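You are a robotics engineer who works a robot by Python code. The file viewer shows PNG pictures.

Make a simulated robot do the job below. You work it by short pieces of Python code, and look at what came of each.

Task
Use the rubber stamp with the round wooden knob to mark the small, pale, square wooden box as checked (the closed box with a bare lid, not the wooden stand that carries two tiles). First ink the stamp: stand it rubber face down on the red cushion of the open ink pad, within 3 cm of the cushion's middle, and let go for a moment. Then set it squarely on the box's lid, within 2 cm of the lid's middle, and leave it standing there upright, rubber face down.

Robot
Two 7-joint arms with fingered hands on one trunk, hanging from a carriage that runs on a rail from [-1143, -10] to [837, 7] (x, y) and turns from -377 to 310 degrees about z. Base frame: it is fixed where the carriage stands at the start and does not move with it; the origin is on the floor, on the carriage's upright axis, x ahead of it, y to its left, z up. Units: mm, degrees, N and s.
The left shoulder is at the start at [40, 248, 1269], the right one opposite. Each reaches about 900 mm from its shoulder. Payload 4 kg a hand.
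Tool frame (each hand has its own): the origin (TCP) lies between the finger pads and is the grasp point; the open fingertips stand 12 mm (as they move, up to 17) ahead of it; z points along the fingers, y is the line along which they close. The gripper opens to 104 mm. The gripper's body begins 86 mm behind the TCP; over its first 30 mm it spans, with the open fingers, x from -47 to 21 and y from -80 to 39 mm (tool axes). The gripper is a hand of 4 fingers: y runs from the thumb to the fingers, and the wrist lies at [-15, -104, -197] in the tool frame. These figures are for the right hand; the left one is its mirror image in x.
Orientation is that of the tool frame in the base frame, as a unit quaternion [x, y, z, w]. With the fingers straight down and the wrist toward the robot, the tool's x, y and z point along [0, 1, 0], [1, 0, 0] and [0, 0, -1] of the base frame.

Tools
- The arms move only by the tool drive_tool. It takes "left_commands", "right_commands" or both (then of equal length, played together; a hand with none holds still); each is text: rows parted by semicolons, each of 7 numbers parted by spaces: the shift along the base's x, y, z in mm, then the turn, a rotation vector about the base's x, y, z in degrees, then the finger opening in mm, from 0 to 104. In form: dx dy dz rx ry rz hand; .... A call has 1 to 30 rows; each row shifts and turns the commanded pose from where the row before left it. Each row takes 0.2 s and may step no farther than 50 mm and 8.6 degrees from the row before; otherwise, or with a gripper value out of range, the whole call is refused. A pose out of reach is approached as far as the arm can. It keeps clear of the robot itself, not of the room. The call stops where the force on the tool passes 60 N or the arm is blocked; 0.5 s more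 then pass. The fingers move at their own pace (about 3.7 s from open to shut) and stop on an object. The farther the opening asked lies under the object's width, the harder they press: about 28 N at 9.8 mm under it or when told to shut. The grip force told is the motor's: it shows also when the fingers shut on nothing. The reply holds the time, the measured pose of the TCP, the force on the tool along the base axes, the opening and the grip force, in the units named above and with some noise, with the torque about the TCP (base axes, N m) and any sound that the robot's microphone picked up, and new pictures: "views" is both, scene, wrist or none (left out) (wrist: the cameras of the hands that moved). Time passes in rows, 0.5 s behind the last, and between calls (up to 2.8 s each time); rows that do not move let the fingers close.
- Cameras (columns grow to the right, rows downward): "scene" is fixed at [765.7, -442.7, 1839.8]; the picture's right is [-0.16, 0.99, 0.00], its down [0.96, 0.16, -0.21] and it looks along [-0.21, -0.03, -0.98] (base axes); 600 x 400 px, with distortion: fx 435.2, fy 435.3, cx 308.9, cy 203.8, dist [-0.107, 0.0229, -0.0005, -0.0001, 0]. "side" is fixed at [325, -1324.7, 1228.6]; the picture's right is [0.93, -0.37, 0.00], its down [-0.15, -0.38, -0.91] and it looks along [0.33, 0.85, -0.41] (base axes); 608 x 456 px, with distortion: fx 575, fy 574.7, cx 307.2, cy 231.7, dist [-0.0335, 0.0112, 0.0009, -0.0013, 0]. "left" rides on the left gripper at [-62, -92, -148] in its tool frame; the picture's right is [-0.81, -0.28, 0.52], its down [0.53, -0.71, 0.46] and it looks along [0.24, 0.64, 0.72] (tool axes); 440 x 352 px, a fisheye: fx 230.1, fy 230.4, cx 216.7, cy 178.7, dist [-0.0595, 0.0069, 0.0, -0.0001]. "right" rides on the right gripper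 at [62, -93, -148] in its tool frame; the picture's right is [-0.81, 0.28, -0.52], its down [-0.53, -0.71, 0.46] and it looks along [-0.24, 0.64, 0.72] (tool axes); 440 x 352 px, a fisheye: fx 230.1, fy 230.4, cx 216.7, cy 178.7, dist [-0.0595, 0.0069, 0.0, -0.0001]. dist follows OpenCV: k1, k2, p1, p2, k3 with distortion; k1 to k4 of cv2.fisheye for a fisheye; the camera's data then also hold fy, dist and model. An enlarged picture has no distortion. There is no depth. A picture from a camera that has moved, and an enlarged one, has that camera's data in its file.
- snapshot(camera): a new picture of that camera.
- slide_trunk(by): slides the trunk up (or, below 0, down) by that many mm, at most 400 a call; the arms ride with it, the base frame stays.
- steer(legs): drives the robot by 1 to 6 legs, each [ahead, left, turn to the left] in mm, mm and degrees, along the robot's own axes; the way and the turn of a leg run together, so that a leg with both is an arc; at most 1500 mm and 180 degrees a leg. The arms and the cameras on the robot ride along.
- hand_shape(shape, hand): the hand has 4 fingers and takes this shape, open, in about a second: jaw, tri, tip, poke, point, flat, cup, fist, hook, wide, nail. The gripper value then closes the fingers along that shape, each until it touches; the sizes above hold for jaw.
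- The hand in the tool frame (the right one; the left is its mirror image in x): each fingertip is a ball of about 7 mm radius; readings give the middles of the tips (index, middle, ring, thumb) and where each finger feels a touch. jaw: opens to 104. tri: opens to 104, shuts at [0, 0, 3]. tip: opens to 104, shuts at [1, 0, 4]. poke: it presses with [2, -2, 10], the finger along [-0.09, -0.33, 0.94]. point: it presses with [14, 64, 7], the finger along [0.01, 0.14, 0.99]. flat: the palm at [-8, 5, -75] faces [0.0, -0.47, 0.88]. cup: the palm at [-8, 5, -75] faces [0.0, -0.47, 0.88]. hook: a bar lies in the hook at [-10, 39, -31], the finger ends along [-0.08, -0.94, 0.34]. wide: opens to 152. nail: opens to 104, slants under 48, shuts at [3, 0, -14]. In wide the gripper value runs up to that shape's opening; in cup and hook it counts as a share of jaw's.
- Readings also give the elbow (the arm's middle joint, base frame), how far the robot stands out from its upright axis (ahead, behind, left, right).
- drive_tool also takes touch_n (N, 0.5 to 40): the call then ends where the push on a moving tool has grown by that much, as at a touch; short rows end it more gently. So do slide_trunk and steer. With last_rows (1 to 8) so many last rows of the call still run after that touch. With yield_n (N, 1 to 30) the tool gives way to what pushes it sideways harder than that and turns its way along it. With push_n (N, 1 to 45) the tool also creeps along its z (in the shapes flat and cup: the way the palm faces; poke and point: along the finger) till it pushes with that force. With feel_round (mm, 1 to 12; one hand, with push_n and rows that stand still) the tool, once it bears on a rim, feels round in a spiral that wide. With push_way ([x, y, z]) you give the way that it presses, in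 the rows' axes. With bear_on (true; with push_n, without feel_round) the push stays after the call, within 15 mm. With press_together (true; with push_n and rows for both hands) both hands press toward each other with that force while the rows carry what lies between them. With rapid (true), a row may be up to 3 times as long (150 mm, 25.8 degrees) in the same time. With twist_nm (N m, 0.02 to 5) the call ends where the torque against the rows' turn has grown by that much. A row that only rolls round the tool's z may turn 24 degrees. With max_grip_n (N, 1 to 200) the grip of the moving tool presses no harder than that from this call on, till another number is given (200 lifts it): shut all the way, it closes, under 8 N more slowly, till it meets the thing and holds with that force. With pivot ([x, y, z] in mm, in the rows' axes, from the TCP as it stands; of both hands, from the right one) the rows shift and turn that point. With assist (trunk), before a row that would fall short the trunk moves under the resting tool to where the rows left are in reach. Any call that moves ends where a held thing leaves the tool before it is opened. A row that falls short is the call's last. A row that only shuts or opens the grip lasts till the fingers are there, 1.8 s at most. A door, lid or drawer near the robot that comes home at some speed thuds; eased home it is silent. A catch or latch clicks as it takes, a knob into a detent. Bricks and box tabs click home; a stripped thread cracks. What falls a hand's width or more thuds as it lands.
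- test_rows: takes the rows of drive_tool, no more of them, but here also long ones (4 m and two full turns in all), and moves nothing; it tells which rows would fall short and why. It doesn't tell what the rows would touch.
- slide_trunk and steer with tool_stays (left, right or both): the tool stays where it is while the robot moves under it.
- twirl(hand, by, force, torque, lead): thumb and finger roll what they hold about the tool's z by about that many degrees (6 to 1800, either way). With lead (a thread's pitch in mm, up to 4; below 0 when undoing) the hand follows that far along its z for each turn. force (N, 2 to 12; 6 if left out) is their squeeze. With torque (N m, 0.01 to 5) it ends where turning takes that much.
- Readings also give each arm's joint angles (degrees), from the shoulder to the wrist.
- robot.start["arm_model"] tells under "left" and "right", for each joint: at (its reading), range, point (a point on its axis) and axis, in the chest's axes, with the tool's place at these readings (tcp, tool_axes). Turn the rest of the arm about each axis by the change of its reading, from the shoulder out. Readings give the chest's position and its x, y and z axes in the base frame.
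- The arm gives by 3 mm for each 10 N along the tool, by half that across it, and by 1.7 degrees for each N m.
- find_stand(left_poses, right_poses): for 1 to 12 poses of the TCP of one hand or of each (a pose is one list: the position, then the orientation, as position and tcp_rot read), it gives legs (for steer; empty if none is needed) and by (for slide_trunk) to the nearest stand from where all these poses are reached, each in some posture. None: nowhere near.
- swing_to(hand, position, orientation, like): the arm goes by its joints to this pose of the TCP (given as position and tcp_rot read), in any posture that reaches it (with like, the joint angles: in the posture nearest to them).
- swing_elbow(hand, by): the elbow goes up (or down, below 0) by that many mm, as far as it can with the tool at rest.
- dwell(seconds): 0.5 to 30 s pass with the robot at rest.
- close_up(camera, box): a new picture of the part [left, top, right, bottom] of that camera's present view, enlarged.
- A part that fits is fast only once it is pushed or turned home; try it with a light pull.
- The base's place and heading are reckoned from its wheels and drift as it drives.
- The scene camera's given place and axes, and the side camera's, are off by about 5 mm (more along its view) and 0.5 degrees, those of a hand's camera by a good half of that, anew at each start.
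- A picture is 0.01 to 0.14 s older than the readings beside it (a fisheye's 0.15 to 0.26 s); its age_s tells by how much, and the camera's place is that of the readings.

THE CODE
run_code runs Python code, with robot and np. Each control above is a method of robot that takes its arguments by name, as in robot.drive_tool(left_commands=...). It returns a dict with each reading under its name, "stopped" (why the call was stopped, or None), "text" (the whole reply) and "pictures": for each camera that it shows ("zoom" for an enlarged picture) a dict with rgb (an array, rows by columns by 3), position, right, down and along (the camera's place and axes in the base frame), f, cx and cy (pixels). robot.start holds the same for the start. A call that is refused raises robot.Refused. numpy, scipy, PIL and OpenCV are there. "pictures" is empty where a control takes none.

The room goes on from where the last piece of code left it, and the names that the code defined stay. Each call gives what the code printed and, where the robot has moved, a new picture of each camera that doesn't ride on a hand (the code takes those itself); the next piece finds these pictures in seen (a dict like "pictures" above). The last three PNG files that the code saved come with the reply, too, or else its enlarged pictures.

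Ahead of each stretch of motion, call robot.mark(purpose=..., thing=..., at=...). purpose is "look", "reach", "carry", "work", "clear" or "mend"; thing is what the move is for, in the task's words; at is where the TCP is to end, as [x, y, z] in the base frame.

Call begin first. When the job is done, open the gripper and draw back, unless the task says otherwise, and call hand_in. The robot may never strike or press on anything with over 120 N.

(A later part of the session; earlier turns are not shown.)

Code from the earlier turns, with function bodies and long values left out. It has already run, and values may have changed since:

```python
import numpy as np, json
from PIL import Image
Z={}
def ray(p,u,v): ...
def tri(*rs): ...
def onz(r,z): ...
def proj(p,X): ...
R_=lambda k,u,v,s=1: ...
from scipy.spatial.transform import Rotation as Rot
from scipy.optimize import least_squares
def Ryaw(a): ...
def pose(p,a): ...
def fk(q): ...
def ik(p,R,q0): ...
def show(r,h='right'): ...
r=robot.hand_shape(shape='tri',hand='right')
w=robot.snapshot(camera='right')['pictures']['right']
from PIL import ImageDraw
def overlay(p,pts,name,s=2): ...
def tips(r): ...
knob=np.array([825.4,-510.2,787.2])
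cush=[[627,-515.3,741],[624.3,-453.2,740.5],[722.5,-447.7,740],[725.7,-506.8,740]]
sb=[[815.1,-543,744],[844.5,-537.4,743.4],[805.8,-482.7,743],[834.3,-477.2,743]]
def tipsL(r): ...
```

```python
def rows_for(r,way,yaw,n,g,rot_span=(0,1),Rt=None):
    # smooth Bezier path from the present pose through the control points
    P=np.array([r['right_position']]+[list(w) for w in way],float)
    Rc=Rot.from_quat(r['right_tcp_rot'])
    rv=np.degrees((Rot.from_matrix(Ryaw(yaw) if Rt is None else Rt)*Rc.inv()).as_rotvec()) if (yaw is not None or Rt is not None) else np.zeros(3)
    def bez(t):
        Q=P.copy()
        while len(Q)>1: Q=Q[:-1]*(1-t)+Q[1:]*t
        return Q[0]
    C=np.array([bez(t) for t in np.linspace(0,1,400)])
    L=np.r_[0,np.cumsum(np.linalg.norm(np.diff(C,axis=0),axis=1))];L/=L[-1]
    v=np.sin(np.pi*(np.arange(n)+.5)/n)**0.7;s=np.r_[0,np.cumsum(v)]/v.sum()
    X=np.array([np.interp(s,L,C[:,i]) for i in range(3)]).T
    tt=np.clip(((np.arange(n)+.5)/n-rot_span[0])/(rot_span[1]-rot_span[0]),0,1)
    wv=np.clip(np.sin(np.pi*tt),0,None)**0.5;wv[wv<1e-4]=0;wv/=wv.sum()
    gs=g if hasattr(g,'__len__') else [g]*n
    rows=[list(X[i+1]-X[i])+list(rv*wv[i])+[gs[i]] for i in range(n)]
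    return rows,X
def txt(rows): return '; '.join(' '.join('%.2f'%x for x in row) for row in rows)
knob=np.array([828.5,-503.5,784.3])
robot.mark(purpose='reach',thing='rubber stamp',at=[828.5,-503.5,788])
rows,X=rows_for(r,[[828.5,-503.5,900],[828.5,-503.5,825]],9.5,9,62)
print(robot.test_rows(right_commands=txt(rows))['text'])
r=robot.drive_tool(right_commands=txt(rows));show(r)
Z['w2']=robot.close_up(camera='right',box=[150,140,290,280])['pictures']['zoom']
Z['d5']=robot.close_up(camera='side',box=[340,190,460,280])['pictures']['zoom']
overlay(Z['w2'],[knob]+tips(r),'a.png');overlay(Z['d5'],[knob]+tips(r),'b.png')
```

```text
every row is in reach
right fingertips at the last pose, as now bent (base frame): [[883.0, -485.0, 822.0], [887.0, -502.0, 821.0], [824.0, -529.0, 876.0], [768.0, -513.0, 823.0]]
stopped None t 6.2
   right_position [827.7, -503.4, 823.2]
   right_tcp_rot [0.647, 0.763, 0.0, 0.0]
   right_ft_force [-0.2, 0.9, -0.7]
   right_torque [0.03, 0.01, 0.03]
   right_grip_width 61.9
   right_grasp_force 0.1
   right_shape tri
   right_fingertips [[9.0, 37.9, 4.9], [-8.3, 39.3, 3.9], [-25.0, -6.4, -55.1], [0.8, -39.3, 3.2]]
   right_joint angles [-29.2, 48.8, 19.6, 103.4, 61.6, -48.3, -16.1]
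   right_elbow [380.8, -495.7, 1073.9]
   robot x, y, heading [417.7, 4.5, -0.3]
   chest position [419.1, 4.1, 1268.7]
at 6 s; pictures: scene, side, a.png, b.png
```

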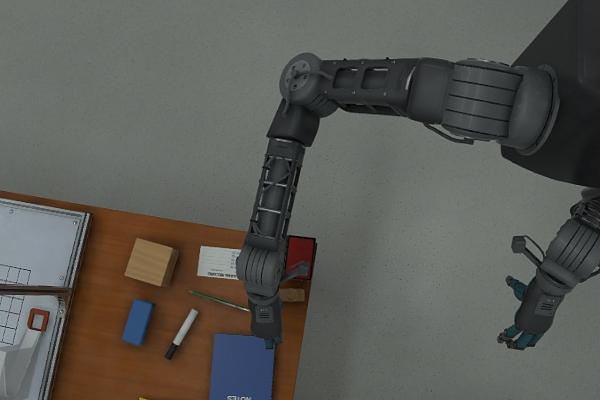

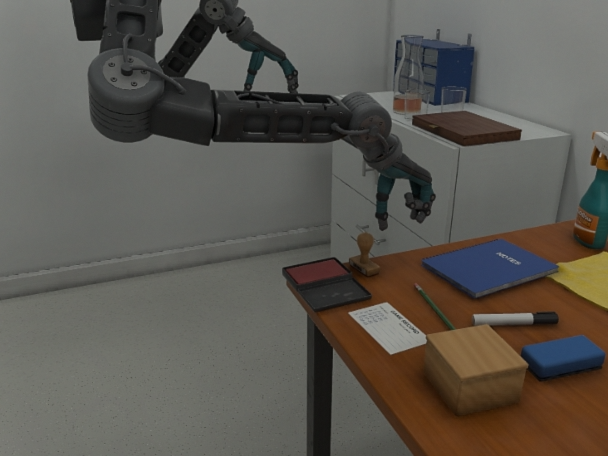

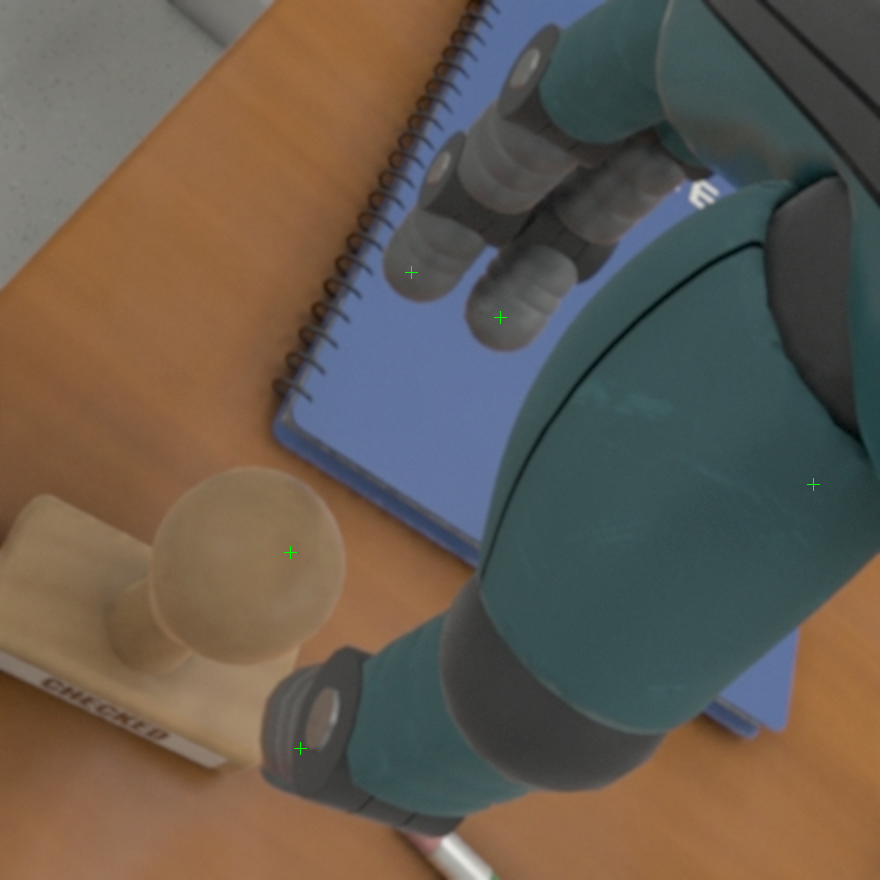

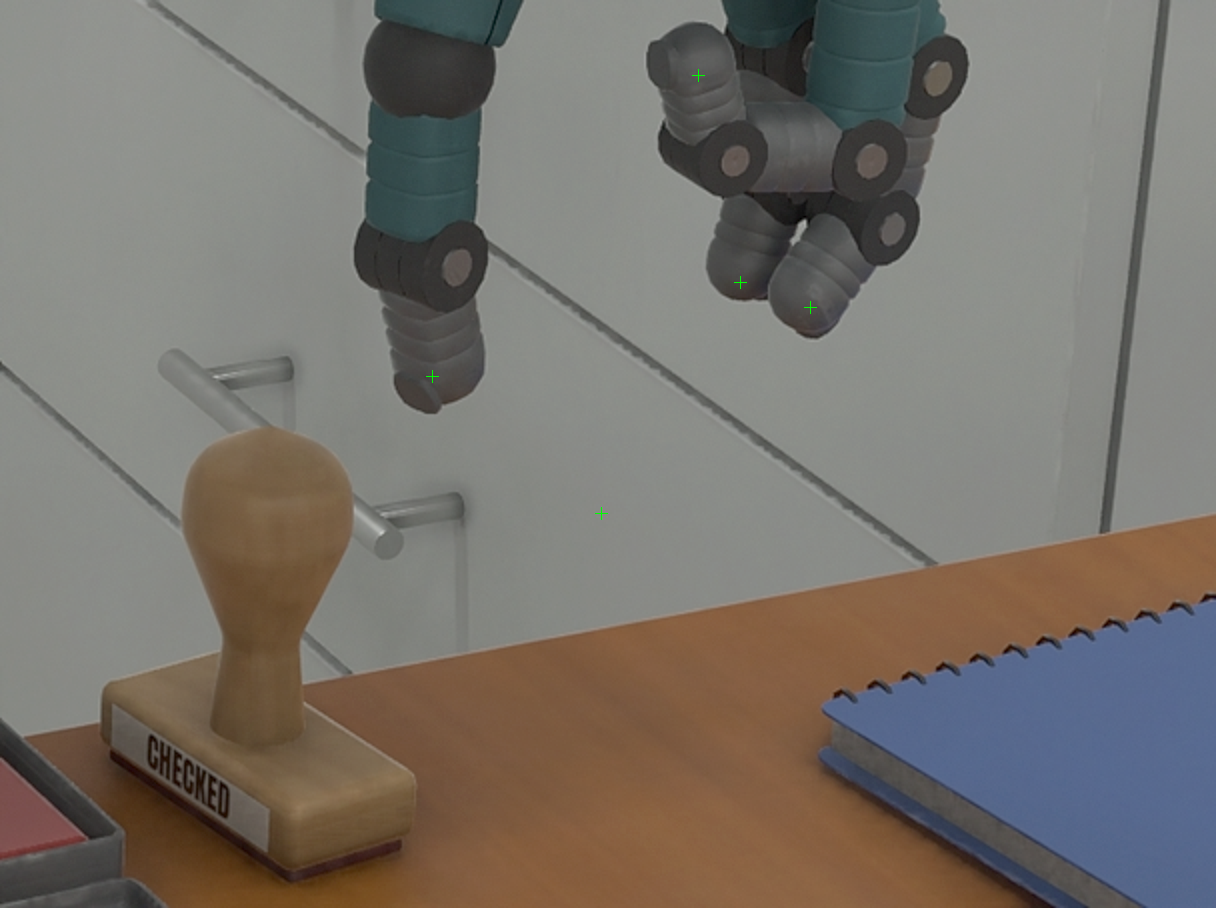

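```python
print(r['text'])
Z['d6']=robot.close_up(camera='side',box=[315,220,415,295])['pictures']['zoom']
Z['s6']=robot.close_up(camera='scene',box=[240,255,340,321])['pictures']['zoom']
Z['w3']=robot.close_up(camera='right',box=[60,180,230,350])['pictures']['zoom']
overlay(Z['d6'],tips(r),'a.png');overlay(Z['s6'],[],'b.png');overlay(Z['w3'],tips(r),'c.png')
```

```text
time_s: 6.2
left_position: [732.7, -47.1, 977.3]
left_tcp_rot: [0.709, 0.705, -0.001, 0.0]
left_ft_force: [0.4, 0.0, 0.6]
left_torque: [-0.03, -0.01, 0.02]
left_grip_width: 103.5
left_grasp_force: 0.1
left_shape: jaw
left_fingertips: [[-6.1, 57.9, 3.0], [11.3, 59.5, 4.2], [27.8, 60.0, -0.5], [-0.5, -59.5, 2.2]]
left_joint angles: [-1.7, -7.0, -57.3, 130.0, -37.3, -107.5, 36.0]
left_elbow: [463.7, 187.4, 952.2]
right_position: [827.7, -503.4, 823.2]
right_tcp_rot: [0.647, 0.763, 0.0, 0.0]
right_ft_force: [-0.2, 0.9, -0.7]
right_torque: [0.03, 0.01, 0.03]
right_grip_width: 61.9
right_grasp_force: 0.1
right_shape: tri
right_fingertips: [[9.0, 37.9, 4.9], [-8.3, 39.3, 3.9], [-25.0, -6.4, -55.1], [0.8, -39.3, 3.2]]
right_joint angles: [-29.2, 48.8, 19.6, 103.4, 61.6, -48.3, -16.1]
right_elbow: [380.8, -495.7, 1073.9]
right joints allow a turn about the tool's z of: [250.0, -170.0]
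trunk travel left (down, up): [-391.0, 372.0]
robot x, y, heading: [417.7, 4.5, -0.3]
stands out: [483.0, 94.0, 311.0, 594.0]
chest position: [419.1, 4.1, 1268.7]
chest axes: [[1.0, -0.0047, -0.0001], [0.0047, 1.0, 0.0001], [0.0001, -0.0001, 1.0]]
at 6 s; pictures: a.png, b.png, c.png
```

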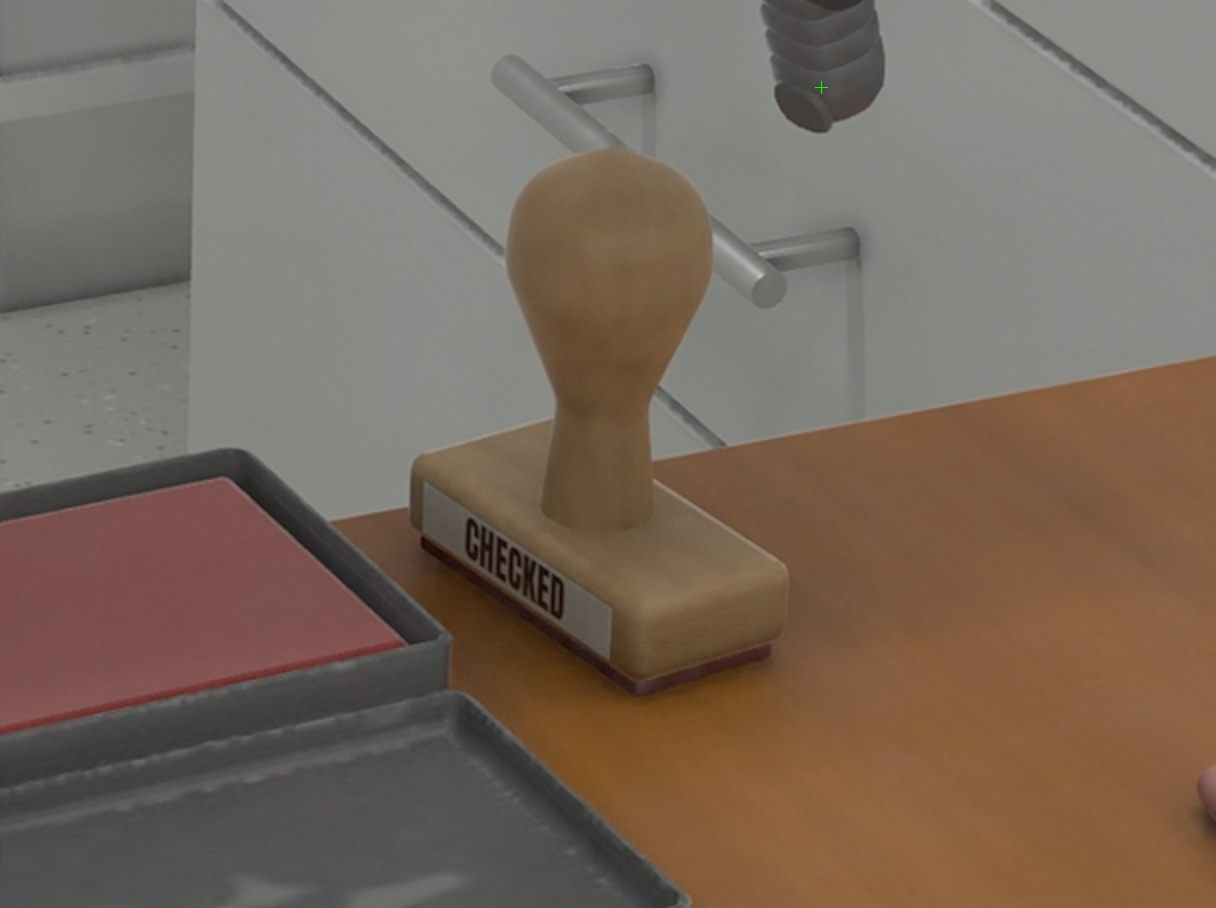

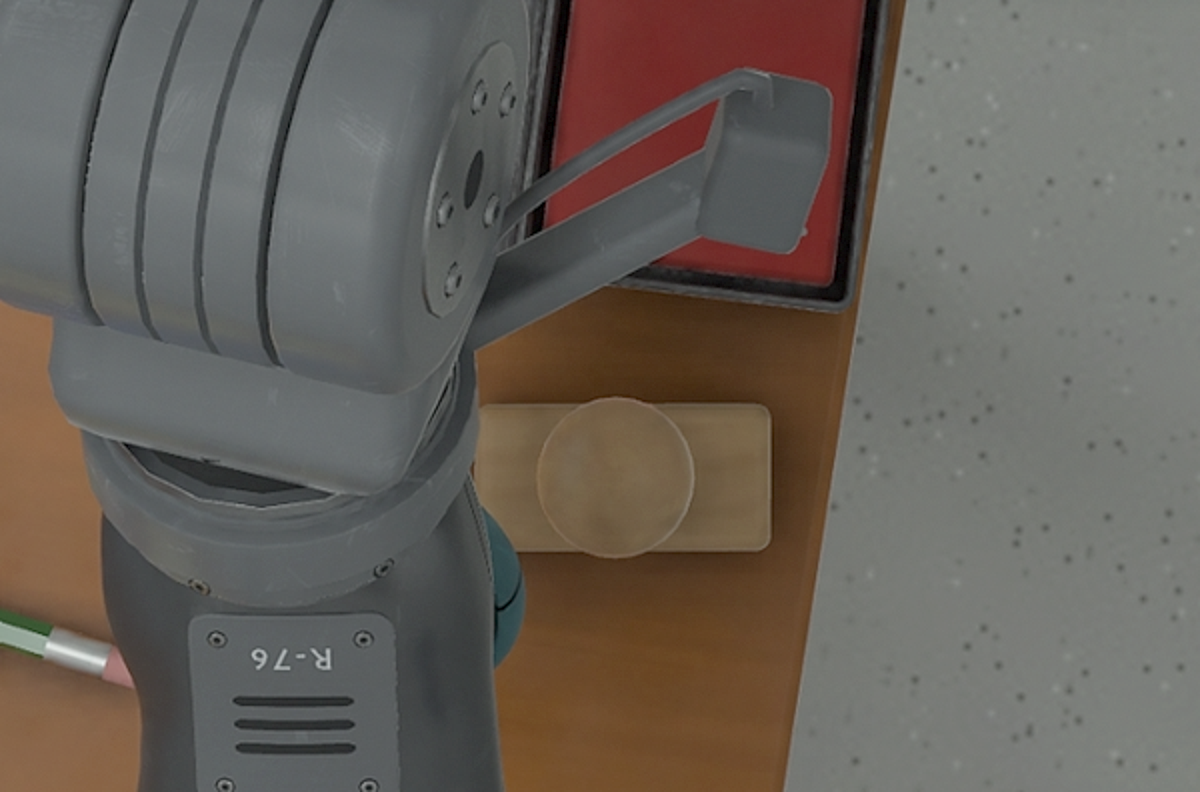

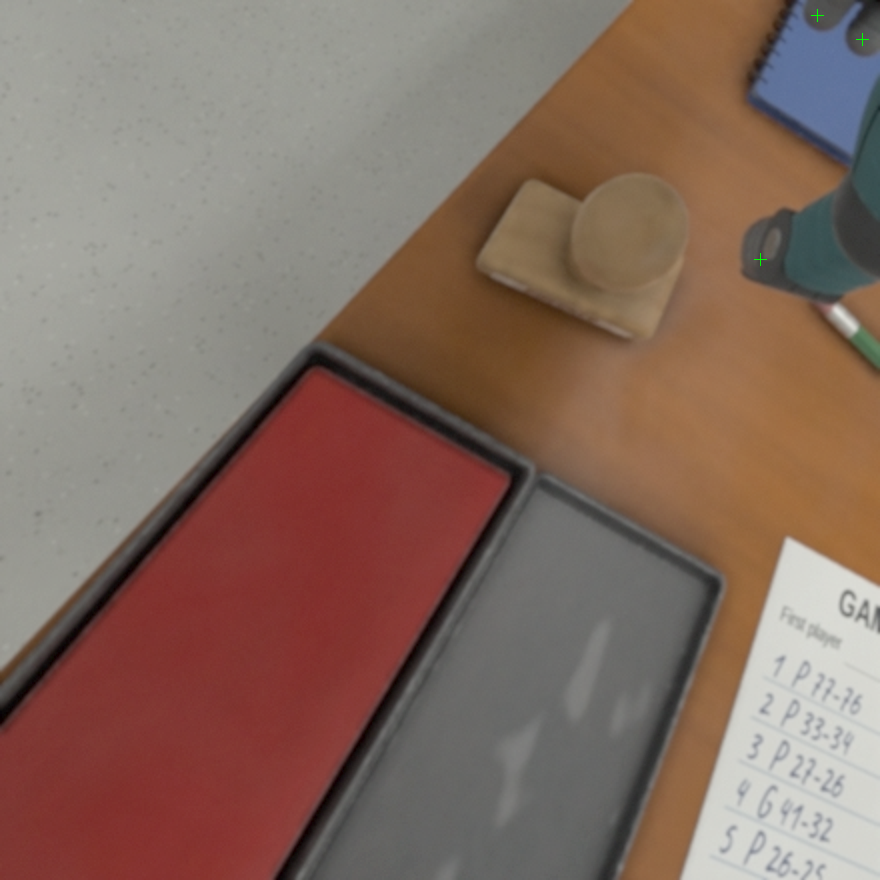

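```python
print('scene+side',tri(R_('s6',615.5,477,2),R_('d6',609,250,2)))
print('hand+side',tri(R_('w3',629,231,2),R_('d6',609,250,2)))
r_pre=r
T2=tips(r)
R1=Rot.from_quat([0.709,0.706,0,0]).as_matrix()
T1=[np.array([723.5,-442.1,965.7])+R1@np.array(t) for t in [[8.8,57.9,3.3],[-8.5,59.0,4.8],[-24.6,-6.7,-50.7],[0.6,-60.3,2.0]]]
obs={
'knob0':[('s3',560,407,2),('d3',601,255,2),('w1',601,106,2)],
'knob':[('s6',615.5,477,2),('d6',609,250,2),('w3',629,231,2)],
'c0':[('s1',299,56,1),('d1',107,280,1),('w1',360,669,2)],
'c1':[('s1',379,64,1),('d1',59,224,1),('w1',178,611,2)],
'c2':[('s1',365,192,1),('d1',241,186,1),('w1',323,298,2),('w3',316,365,2),('d6',227,477,2),('s6',833,286,2)],
'c3':[('s1',288,184,1),('d1',297,238,1),('w1',467,358,2),('w3',512,476,2),('d6',405,641,2)],
'p0':[('s1',169,99,1),('d1',296,387,1),('w1',623,594,2)],
'p1':[('s1',159,198,1),('d1',443,349,1),('w1',668,394,2),('w3',785,536,2)],
'b0':[('s2',220,81,1),('d2',470,522,2)],'b1':[('s2',390,127,1),('d2',180,163,2)],
'b2':[('s2',331,304,1),('d2',685,75,2)],'b3':[('s2',158,256,1),('d2',1026,405,2)]}
fixed=[(T1[1],'d4',883,616,2),(T1[2],'d4',581,353,2),(T1[3],'d4',230,653,2),(T1[0],'s5',650,497,2),
 (T2[0],'d5',739,267,2),(T2[1],'d5',804,298,2),(T2[3],'d5',441,364,2),(T2[0],'w2',421,264,2),(T2[1],'w2',505,312,2)]
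names=list(obs);cams='sdw'
def camc(k,x):
    p=dict(Z[k]);e=x[6*cams.index(k[0]):][:6]
    M=np.array([p['right'],p['down'],p['along']]).T
    M2=M@Rot.from_rotvec(np.radians(e[3:])).as_matrix()
    p['position']=p['position']+M@e[:3];p['right'],p['down'],p['along']=M2.T
    return p
def res1(X,k,u,v,s,x):
    p=camc(k,x);d=(X-p['position'])@p['along']
    return (proj(p,X)-((np.array([u,v])+.5)/s-.5))*d/p['f']
def f(x):
    o=[x[:18]/np.array([4,4,6,.4,.4,.4]*2+[2,2,3,.25,.25,.25])]
    for i,n in enumerate(names):
        for ob in obs[n]: o.append(res1(x[18+3*i:21+3*i],*ob,x)/0.8)
    for X,*ob in fixed: o.append(res1(X,*ob,x)/1.5)
    return np.concatenate(o)
x0=np.r_[np.zeros(18),np.concatenate([tri(*[R_(*ob) for ob in obs[n]])[0] for n in names])]
S=least_squares(f,x0);xc=S.x[:18];print(xc.reshape(3,6).round(2),np.sqrt((S.fun**2).mean()))
PT={n:S.x[18+3*i:21+3*i] for i,n in enumerate(names)}
for n in PT: print(n,PT[n].round(1))
RC=lambda k,u,v,s=1: ray(camc(k,xc),(u+.5)/s-.5,(v+.5)/s-.5)
pad=np.mean([PT['c%d'%i] for i in range(4)],0);box=np.mean([PT['b%d'%i] for i in range(4)],0)
ang=lambda d: np.degrees(np.arctan2(d[1],d[0]))
print('pad',pad,ang(PT['c2']+PT['c3']-PT['c0']-PT['c1']),'box',box,ang(PT['b2']+PT['b3']-PT['b0']-PT['b1']))
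print('stamp axis',ang(onz(RC('s6',765,404,2),741)-onz(RC('s6',485,404,2),741)))
# profile of the knob along its axis
for z in range(724,802,4): print(z,((proj(camc('d6',xc),[*PT['knob'][:2],z])+.5)*2).round(0))
```

```text
scene+side (array([ 768.7, -484.6,  786.5]), [0.6, 0.6])
hand+side (array([ 778.7, -480.2,  785.7]), [7.9, 7.9])
[[ 0.04  2.08  3.79 -0.17  0.32  0.03]
 [-1.03  0.81 -4.79 -0.01  0.07  0.12]
 [-4.03  3.64 -2.82  0.3   0.25 -0.21]] 1.3704251511744912
knob0 [ 829.6 -503.3  781.3]
knob [ 775.5 -479.8  784.8]
c0 [ 629.8 -507.7  735.4]
c1 [ 627.  -445.7  734.7]
c2 [ 725.3 -441.4  734.6]
c3 [ 728.3 -501.6  735.1]
p0 [ 679.7 -603.6  722.3]
p1 [ 755.2 -598.   721.8]
b0 [ 699.8 -877.6  784. ]
b1 [ 709.7 -782.1  783.9]
b2 [ 805.1 -791.4  783.7]
b3 [ 795.2 -886.6  784.9]
pad [ 677.59435411 -474.08020129  734.93832127] 3.013606338657846 box [ 752.43295532 -834.43644785  784.13427284] -5.473795295896035
stamp axis 99.22145011454312
724 [619. 588.]
728 [620. 565.]
732 [621. 543.]
736 [622. 520.]
740 [623. 496.]
744 [624. 473.]
748 [625. 450.]
752 [626. 427.]
756 [627. 404.]
760 [628. 380.]
764 [629. 357.]
768 [630. 333.]
772 [631. 309.]
776 [632. 286.]
780 [633. 262.]
784 [635. 238.]
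788 [636. 214.]
792 [637. 190.]
796 [638. 166.]
800 [639. 142.]
at 6 s; pictures: none, as the robot has not moved
```

```python
print(onz(R_('d5',268,510,2),785),onz(R_('d6',609,250,2),785))
a=robot.close_up(camera='side',box=[315,220,415,295]);Z['d7']=a['pictures']['zoom'];print(a['text'][:200])
Z['s7']=robot.close_up(camera='scene',box=[240,255,340,321])['pictures']['zoom']
Z['w4']=robot.close_up(camera='right',box=[60,180,230,350])['pictures']['zoom']
print(Z['w3']['position'],Z['w4']['position'],Z['w4']['age_s'])
overlay(Z['d7'],[],'a.png');overlay(Z['s7'],[],'b.png');overlay(Z['w4'],[],'c.png')
```

```text
[ 772.  -481.6  785. ] [ 769.7 -481.4  785. ]
6.04 times; it has an f, cx and cy of its own
[ 725.8 -457.   974. ] [ 725.8 -457.   974. ] 0.215
at 6 s; pictures: a.png, b.png, c.png
```

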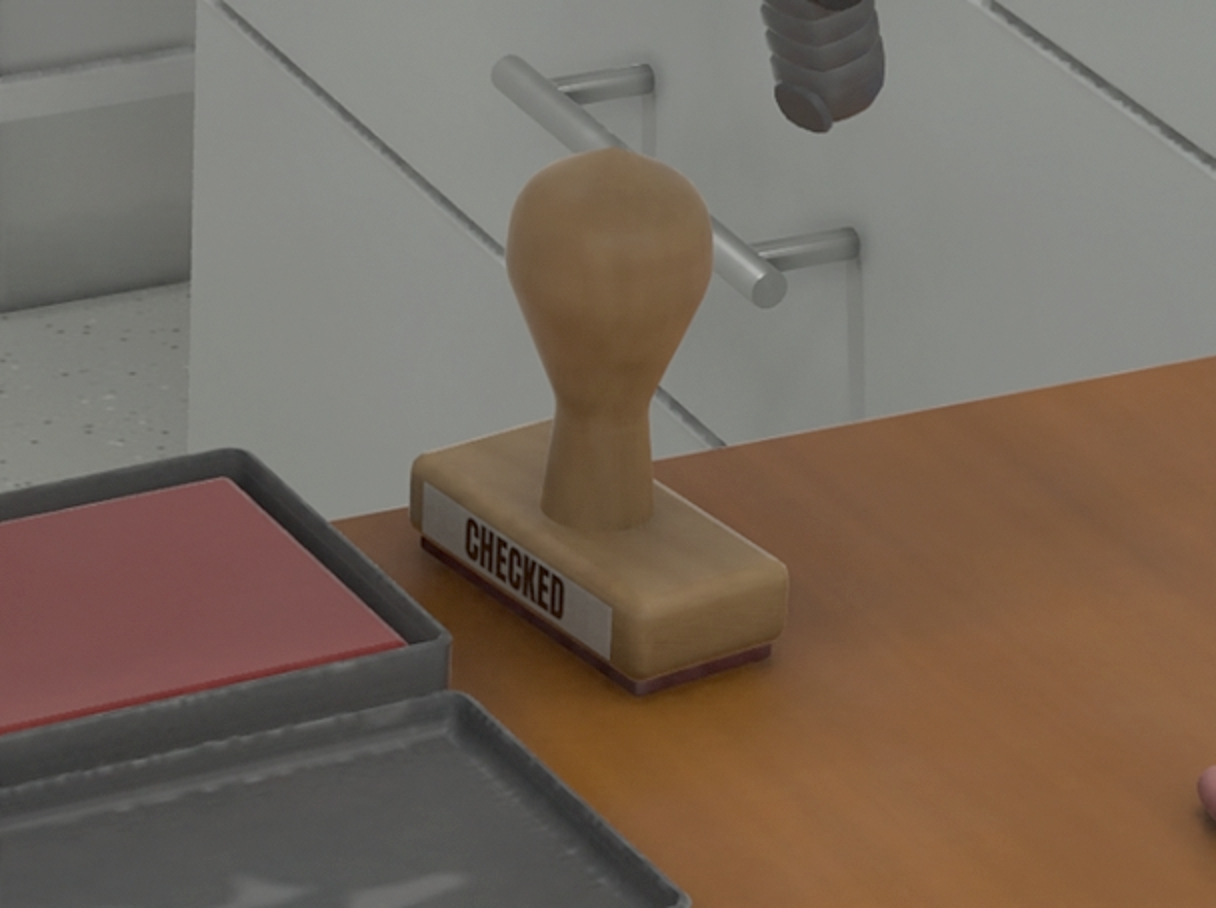

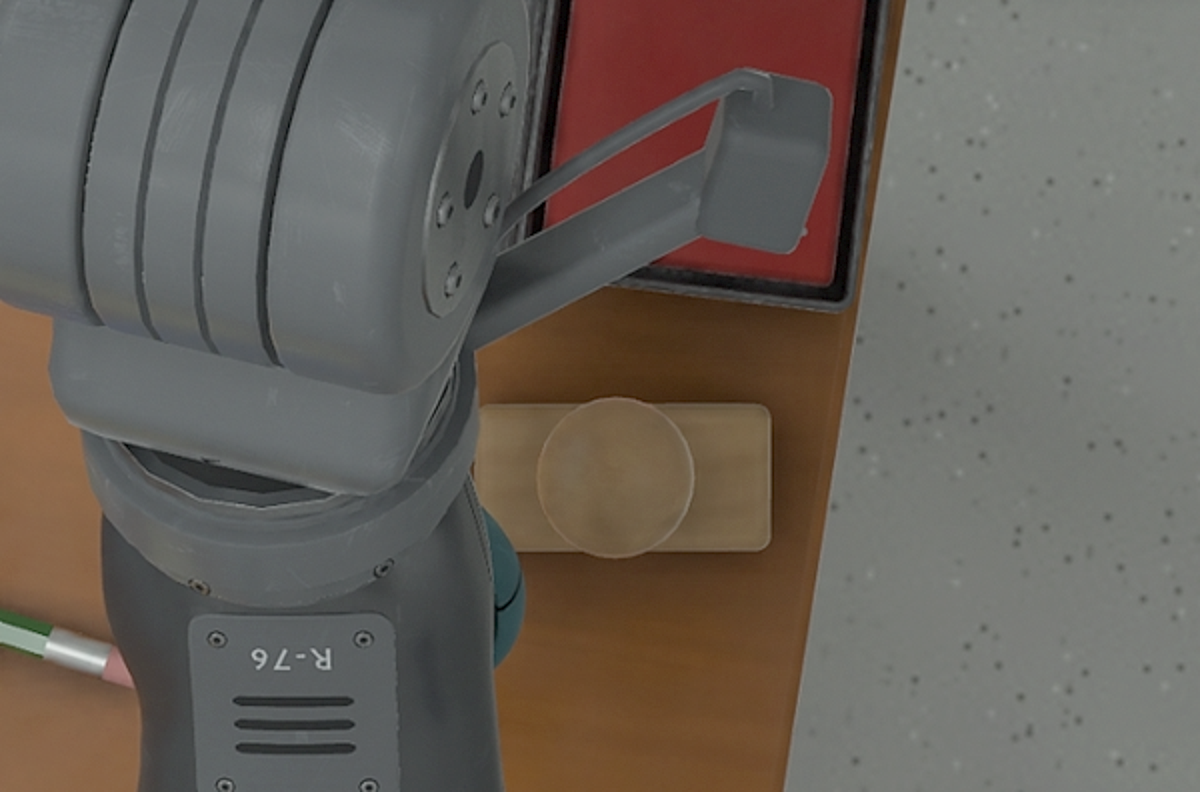

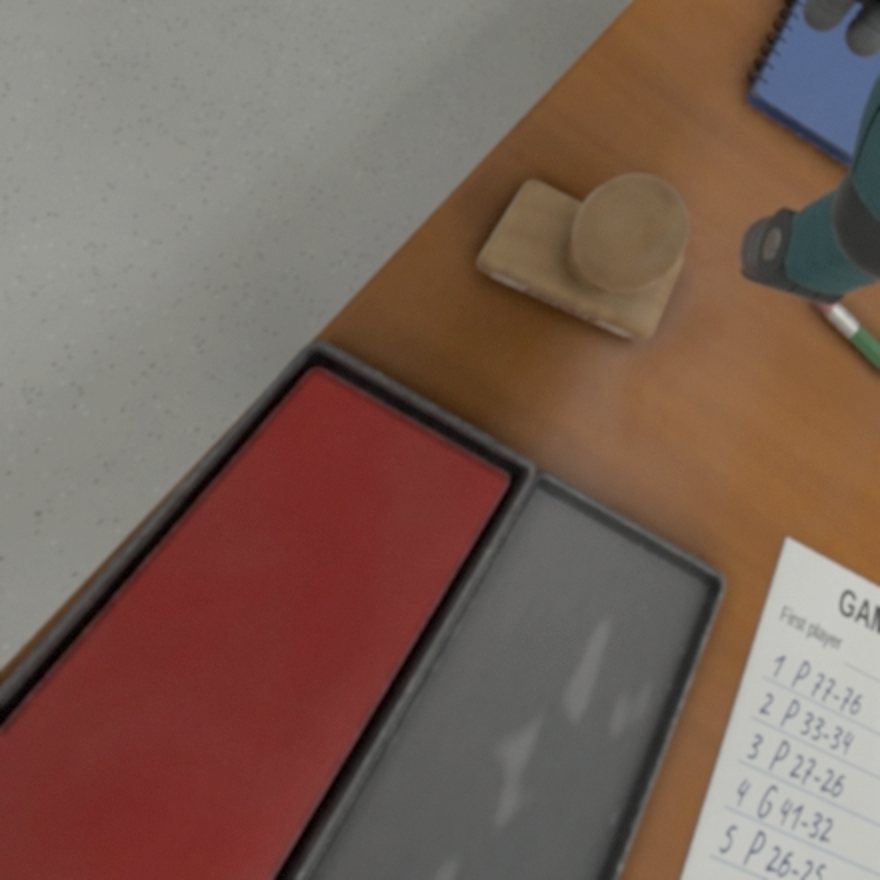

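```python
r=robot.dwell(seconds=0.5);show(r)
Z['d7']=robot.close_up(camera='side',box=[315,220,415,295])['pictures']['zoom']
Z['s7']=robot.close_up(camera='scene',box=[240,255,340,321])['pictures']['zoom']
Z['w4']=robot.close_up(camera='right',box=[60,180,230,350])['pictures']['zoom']
overlay(Z['d7'],[],'a.png');overlay(Z['s7'],[],'b.png');overlay(Z['w4'],[],'c.png')
```

```text
stopped None t 6.9
   right_position [827.6, -503.4, 823.4]
   right_tcp_rot [0.647, 0.763, -0.001, 0.0]
   right_ft_force [-0.6, -0.9, -0.6]
   right_mean force [0.08, 0.16, -0.01]
   right_torque [0.0, -0.02, 0.0]
   right_grip_width 61.9
   right_grasp_force 0.1
   right_shape tri
   right_fingertips [[9.0, 37.9, 4.9], [-8.3, 39.3, 3.9], [-25.0, -6.4, -55.1], [0.8, -39.3, 3.2]]
   right_joint angles [-29.3, 48.8, 19.7, 103.5, 61.5, -48.4, -16.1]
   right_elbow [380.8, -495.7, 1073.9]
   robot x, y, heading [417.7, 4.5, -0.3]
   chest position [419.1, 4.0, 1268.7]
at 7 s; pictures: scene, side, a.png, b.png, c.png
```

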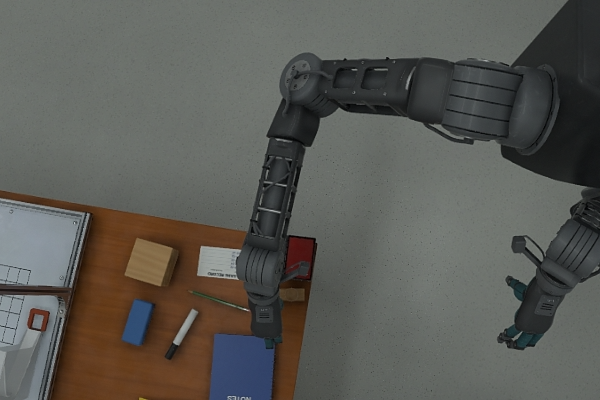

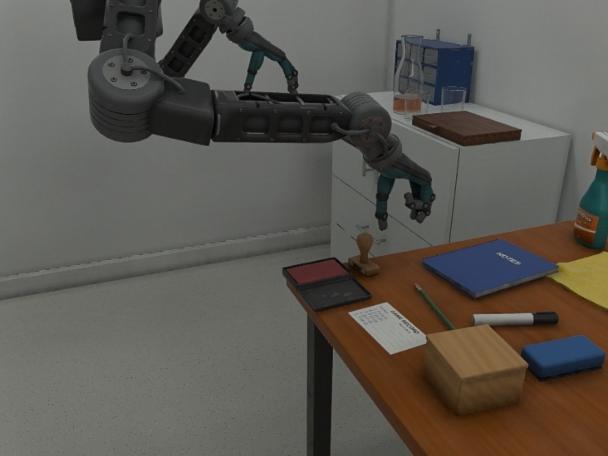

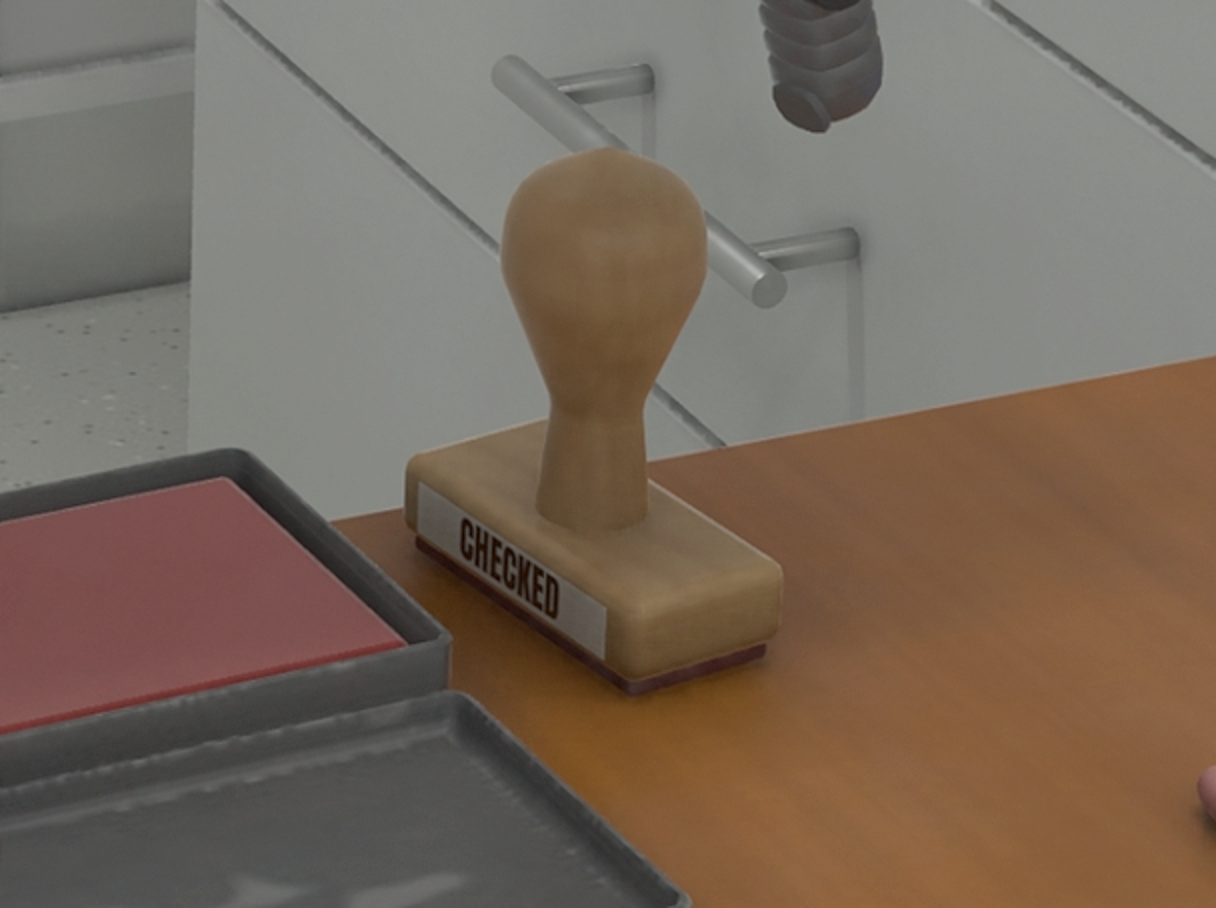

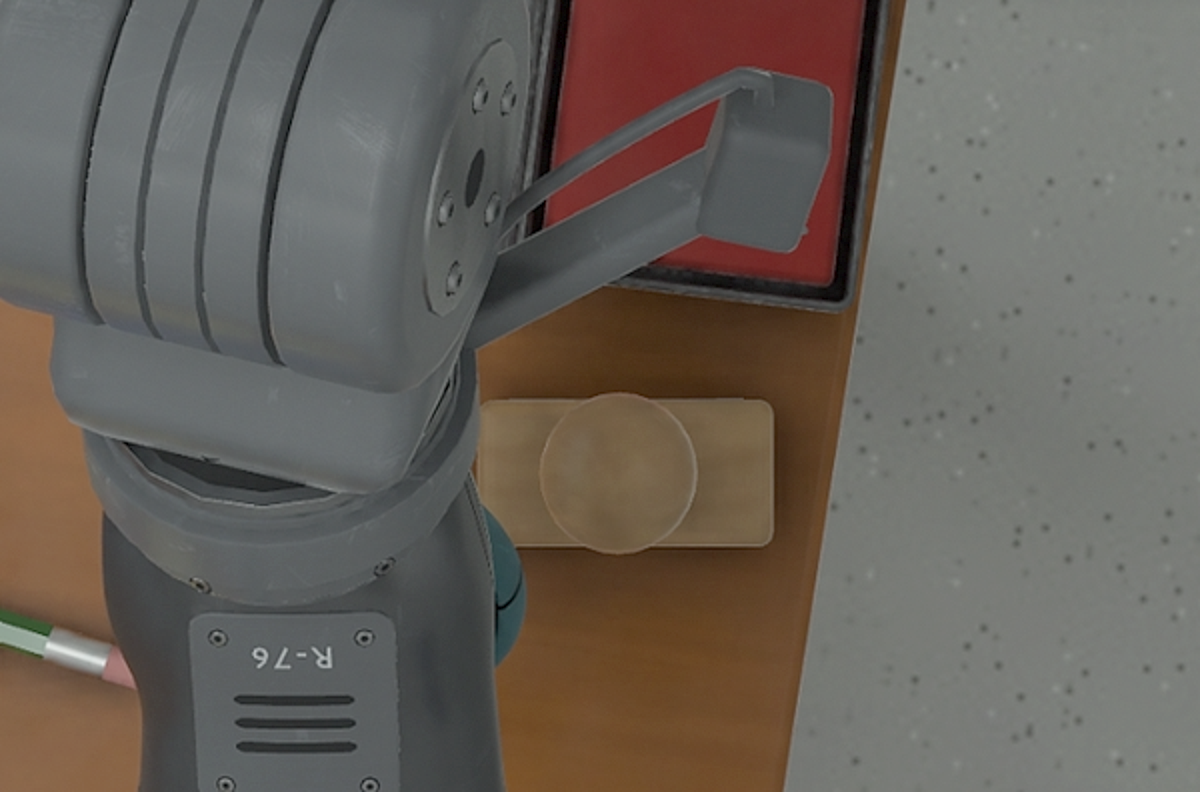

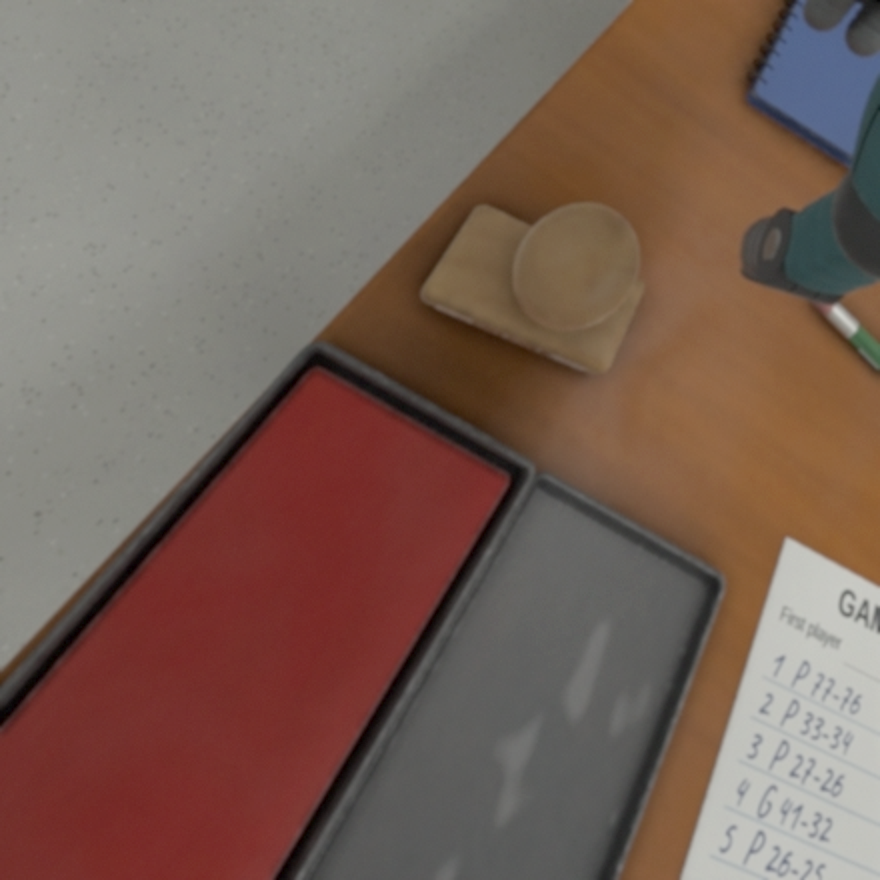

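```python
obs['knob']=[('s7',618.5,473,2),('d7',604,249,2),('w4',576,265,2)]
x0=np.r_[np.zeros(18),np.concatenate([tri(*[R_(*ob) for ob in obs[n]])[0] for n in names])]
S=least_squares(f,x0);xc=S.x[:18];print(xc.reshape(3,6).round(2),np.sqrt((S.fun**2).mean()))
PT={n:S.x[18+3*i:21+3*i] for i,n in enumerate(names)}
for n in PT: print(n,PT[n].round(1))
pad=np.mean([PT['c%d'%i] for i in range(4)],0);box=np.mean([PT['b%d'%i] for i in range(4)],0)
print('pad',pad,ang(PT['c2']+PT['c3']-PT['c0']-PT['c1']),'box',box,ang(PT['b2']+PT['b3']-PT['b0']-PT['b1']))
for z in range(724,802,4): print(z,((proj(camc('d7',xc),[*PT['knob'][:2],z])+.5)*2).round(0))
```

```text
[[ 1.47  0.44  4.17 -0.23  0.26 -0.09]
 [-0.54  0.1  -5.48 -0.11 -0.    0.07]
 [ 0.05  0.62 -2.51 -0.1  -0.29  0.03]] 0.6280069620568584
knob0 [ 829.3 -503.   780.6]
knob [ 770.8 -477.2  780.4]
c0 [ 629.2 -507.6  734.2]
c1 [ 626.4 -445.4  733.3]
c2 [ 725.4 -440.9  733.1]
c3 [ 728.4 -501.5  733.9]
p0 [ 679.3 -603.6  721.3]
p1 [ 755.2 -598.1  721. ]
b0 [ 700.  -877.6  783.3]
b1 [ 709.7 -781.9  783.1]
b2 [ 805.3 -791.1  782.8]
b3 [ 795.6 -886.4  784.1]
pad [ 677.37000775 -473.83579713  733.62104506] 3.0540664946278917 box [ 752.63818602 -834.25534036  783.30651941] -5.385651742012502
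724 [588. 579.]
728 [589. 556.]
732 [590. 533.]
736 [591. 510.]
740 [592. 487.]
744 [593. 464.]
748 [594. 441.]
752 [595. 418.]
756 [596. 394.]
760 [597. 371.]
764 [598. 347.]
768 [599. 324.]
772 [600. 300.]
776 [601. 277.]
780 [602. 253.]
784 [603. 229.]
788 [604. 205.]
792 [605. 181.]
796 [606. 157.]
800 [608. 133.]
at 7 s; pictures: none, as the robot has not moved
```

```python
knob=PT['knob']
tg=[knob[0],knob[1],783.3]
robot.mark(purpose='reach',thing='rubber stamp',at=[round(float(x),1) for x in tg])
rows,X=rows_for(r,[[tg[0],tg[1],826],[tg[0],tg[1],826],tg],9.3,8,[62]*6+[50]*2)
print(X.round(0))
r=robot.drive_tool(right_commands=txt(rows));show(r)
Z['d8']=robot.close_up(camera='side',box=[315,210,415,285])['pictures']['zoom']
Z['w5']=robot.close_up(camera='right',box=[150,140,290,280])['pictures']['zoom']
overlay(camc('d8',xc),[knob]+tips(r),'a.png');overlay(camc('w5',xc),[knob]+tips(r),'b.png')
```

```text
[[ 828. -503.  823.]
 [ 823. -501.  824.]
 [ 813. -497.  824.]
 [ 800. -490.  824.]
 [ 785. -484.  823.]
 [ 773. -478.  814.]
 [ 771. -477.  800.]
 [ 771. -477.  789.]
 [ 771. -477.  783.]]
stopped None t 9.0
   right_position [771.2, -477.2, 784.1]
   right_tcp_rot [0.647, 0.763, -0.001, 0.0]
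   right_ft_force [0.0, 0.6, 0.6]
   right_torque [0.02, -0.03, -0.01]
   right_grip_width 47.1
   right_grasp_force 0.0
   right_shape tri
   right_fingertips [[9.6, 31.5, 4.1], [-9.9, 31.4, 3.6], [-25.0, -6.4, -55.1], [0.2, -31.3, 3.0]]
   right_joint angles [-39.1, 41.8, 21.7, 108.8, 57.5, -43.4, -17.8]
   right_elbow [330.9, -469.2, 1068.9]
   robot x, y, heading [417.8, 4.5, -0.3]
   chest position [419.2, 4.0, 1268.7]
at 9 s; pictures: scene, side, a.png, b.png
```

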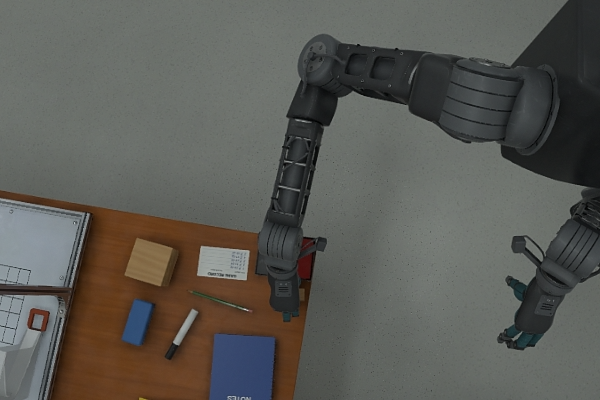

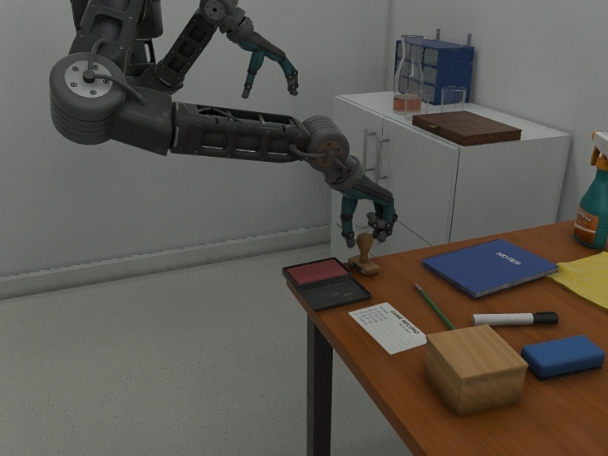

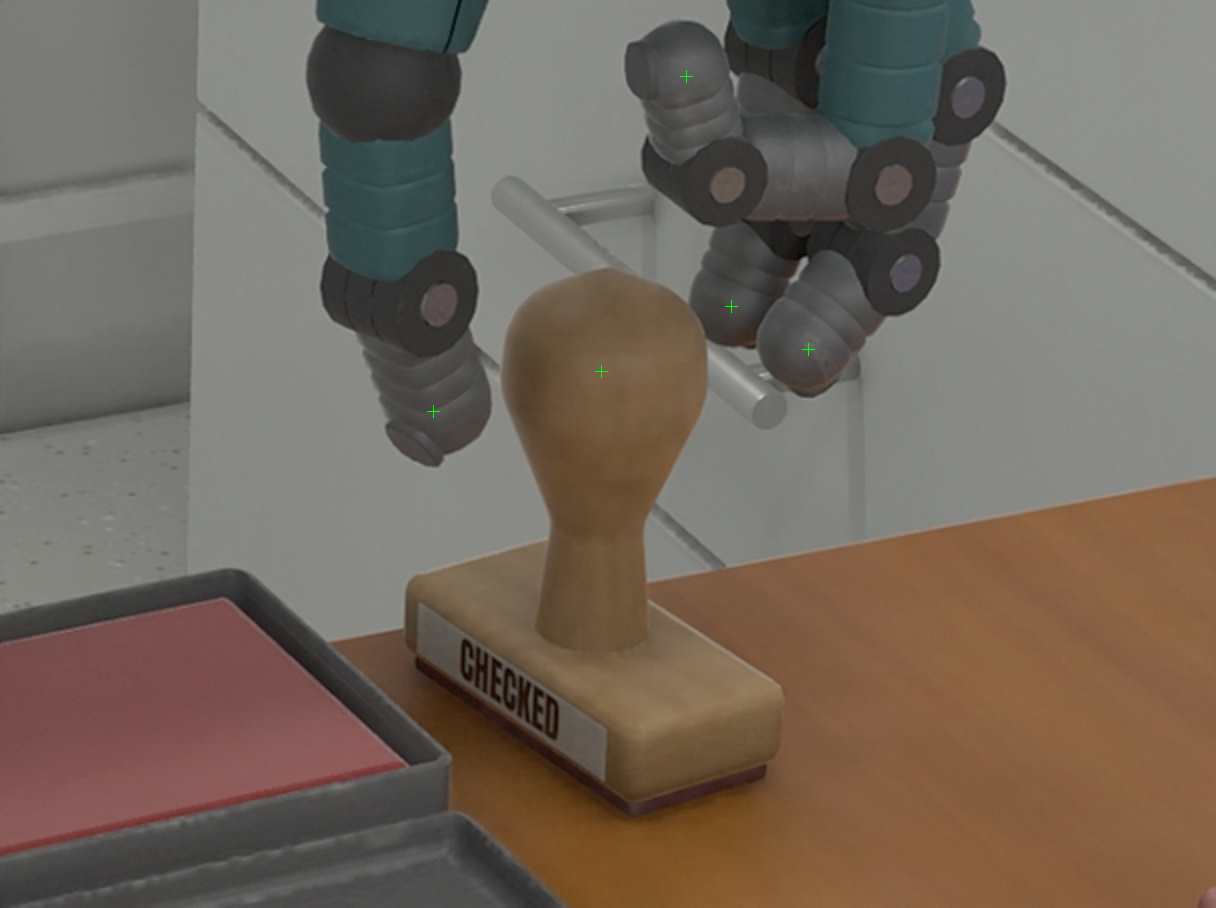

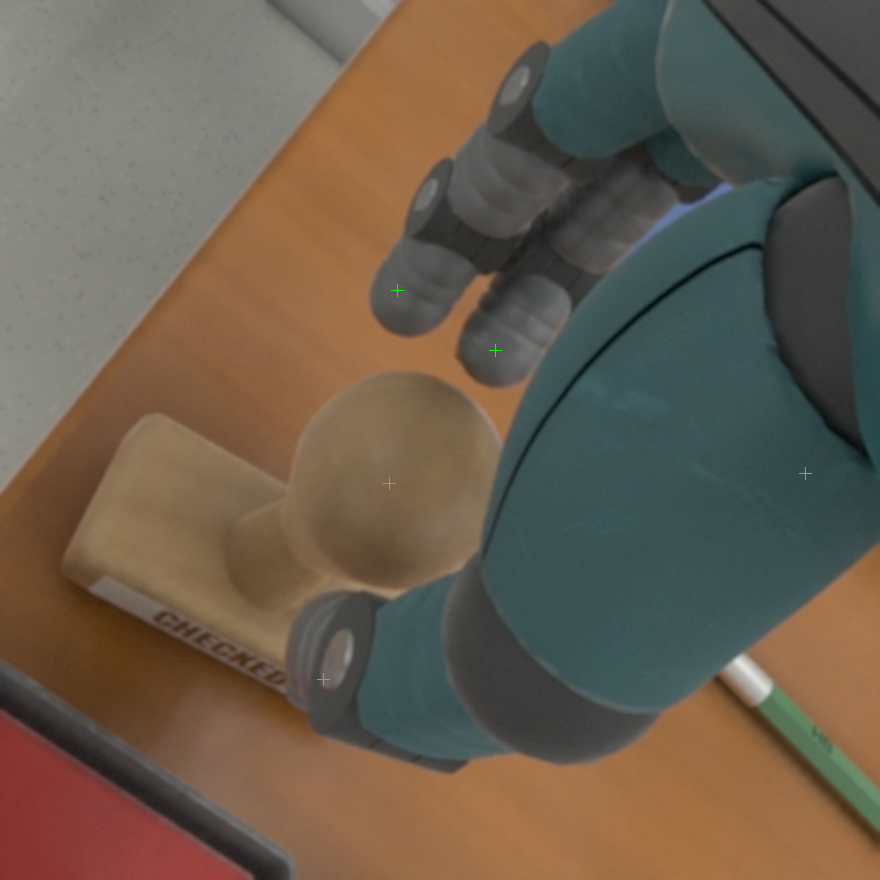

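```python
r=robot.drive_tool(right_commands='-1.2 -0.3 -1 0 0 0 0; 0 0 0 0 0 0 0',max_grip_n=12);show(r)
Z['d8']=robot.close_up(camera='side',box=[315,210,415,285])['pictures']['zoom']
Z['w5']=robot.close_up(camera='right',box=[150,140,290,280])['pictures']['zoom']
overlay(camc('d8',xc),[knob]+tips(r),'a.png');overlay(camc('w5',xc),[knob]+tips(r),'b.png')
```

```text
stopped None t 9.9
   right_position [769.0, -476.9, 784.6]
   right_tcp_rot [0.647, 0.763, -0.001, 0.0]
   right_ft_force [-0.5, 0.1, 1.4]
   right_torque [0.02, -0.06, 0.0]
   right_grip_width 26.7
   right_grasp_force 0.1
   right_shape tri
   right_fingertips [[9.9, 20.5, 4.4], [-9.3, 19.1, 5.1], [-25.0, -6.4, -55.1], [0.6, -22.9, 2.8]]
   right_touch [None, [-5.8, 14.0, 4.3], None, [0.2, -15.8, 5.2]]
   right_joint angles [-39.3, 41.6, 21.7, 108.8, 57.5, -43.2, -18.1]
   right_elbow [328.1, -467.3, 1069.5]
   robot x, y, heading [417.7, 4.5, -0.3]
   chest position [419.2, 4.0, 1268.7]
at 10 s; pictures: scene, side, a.png, b.png
```

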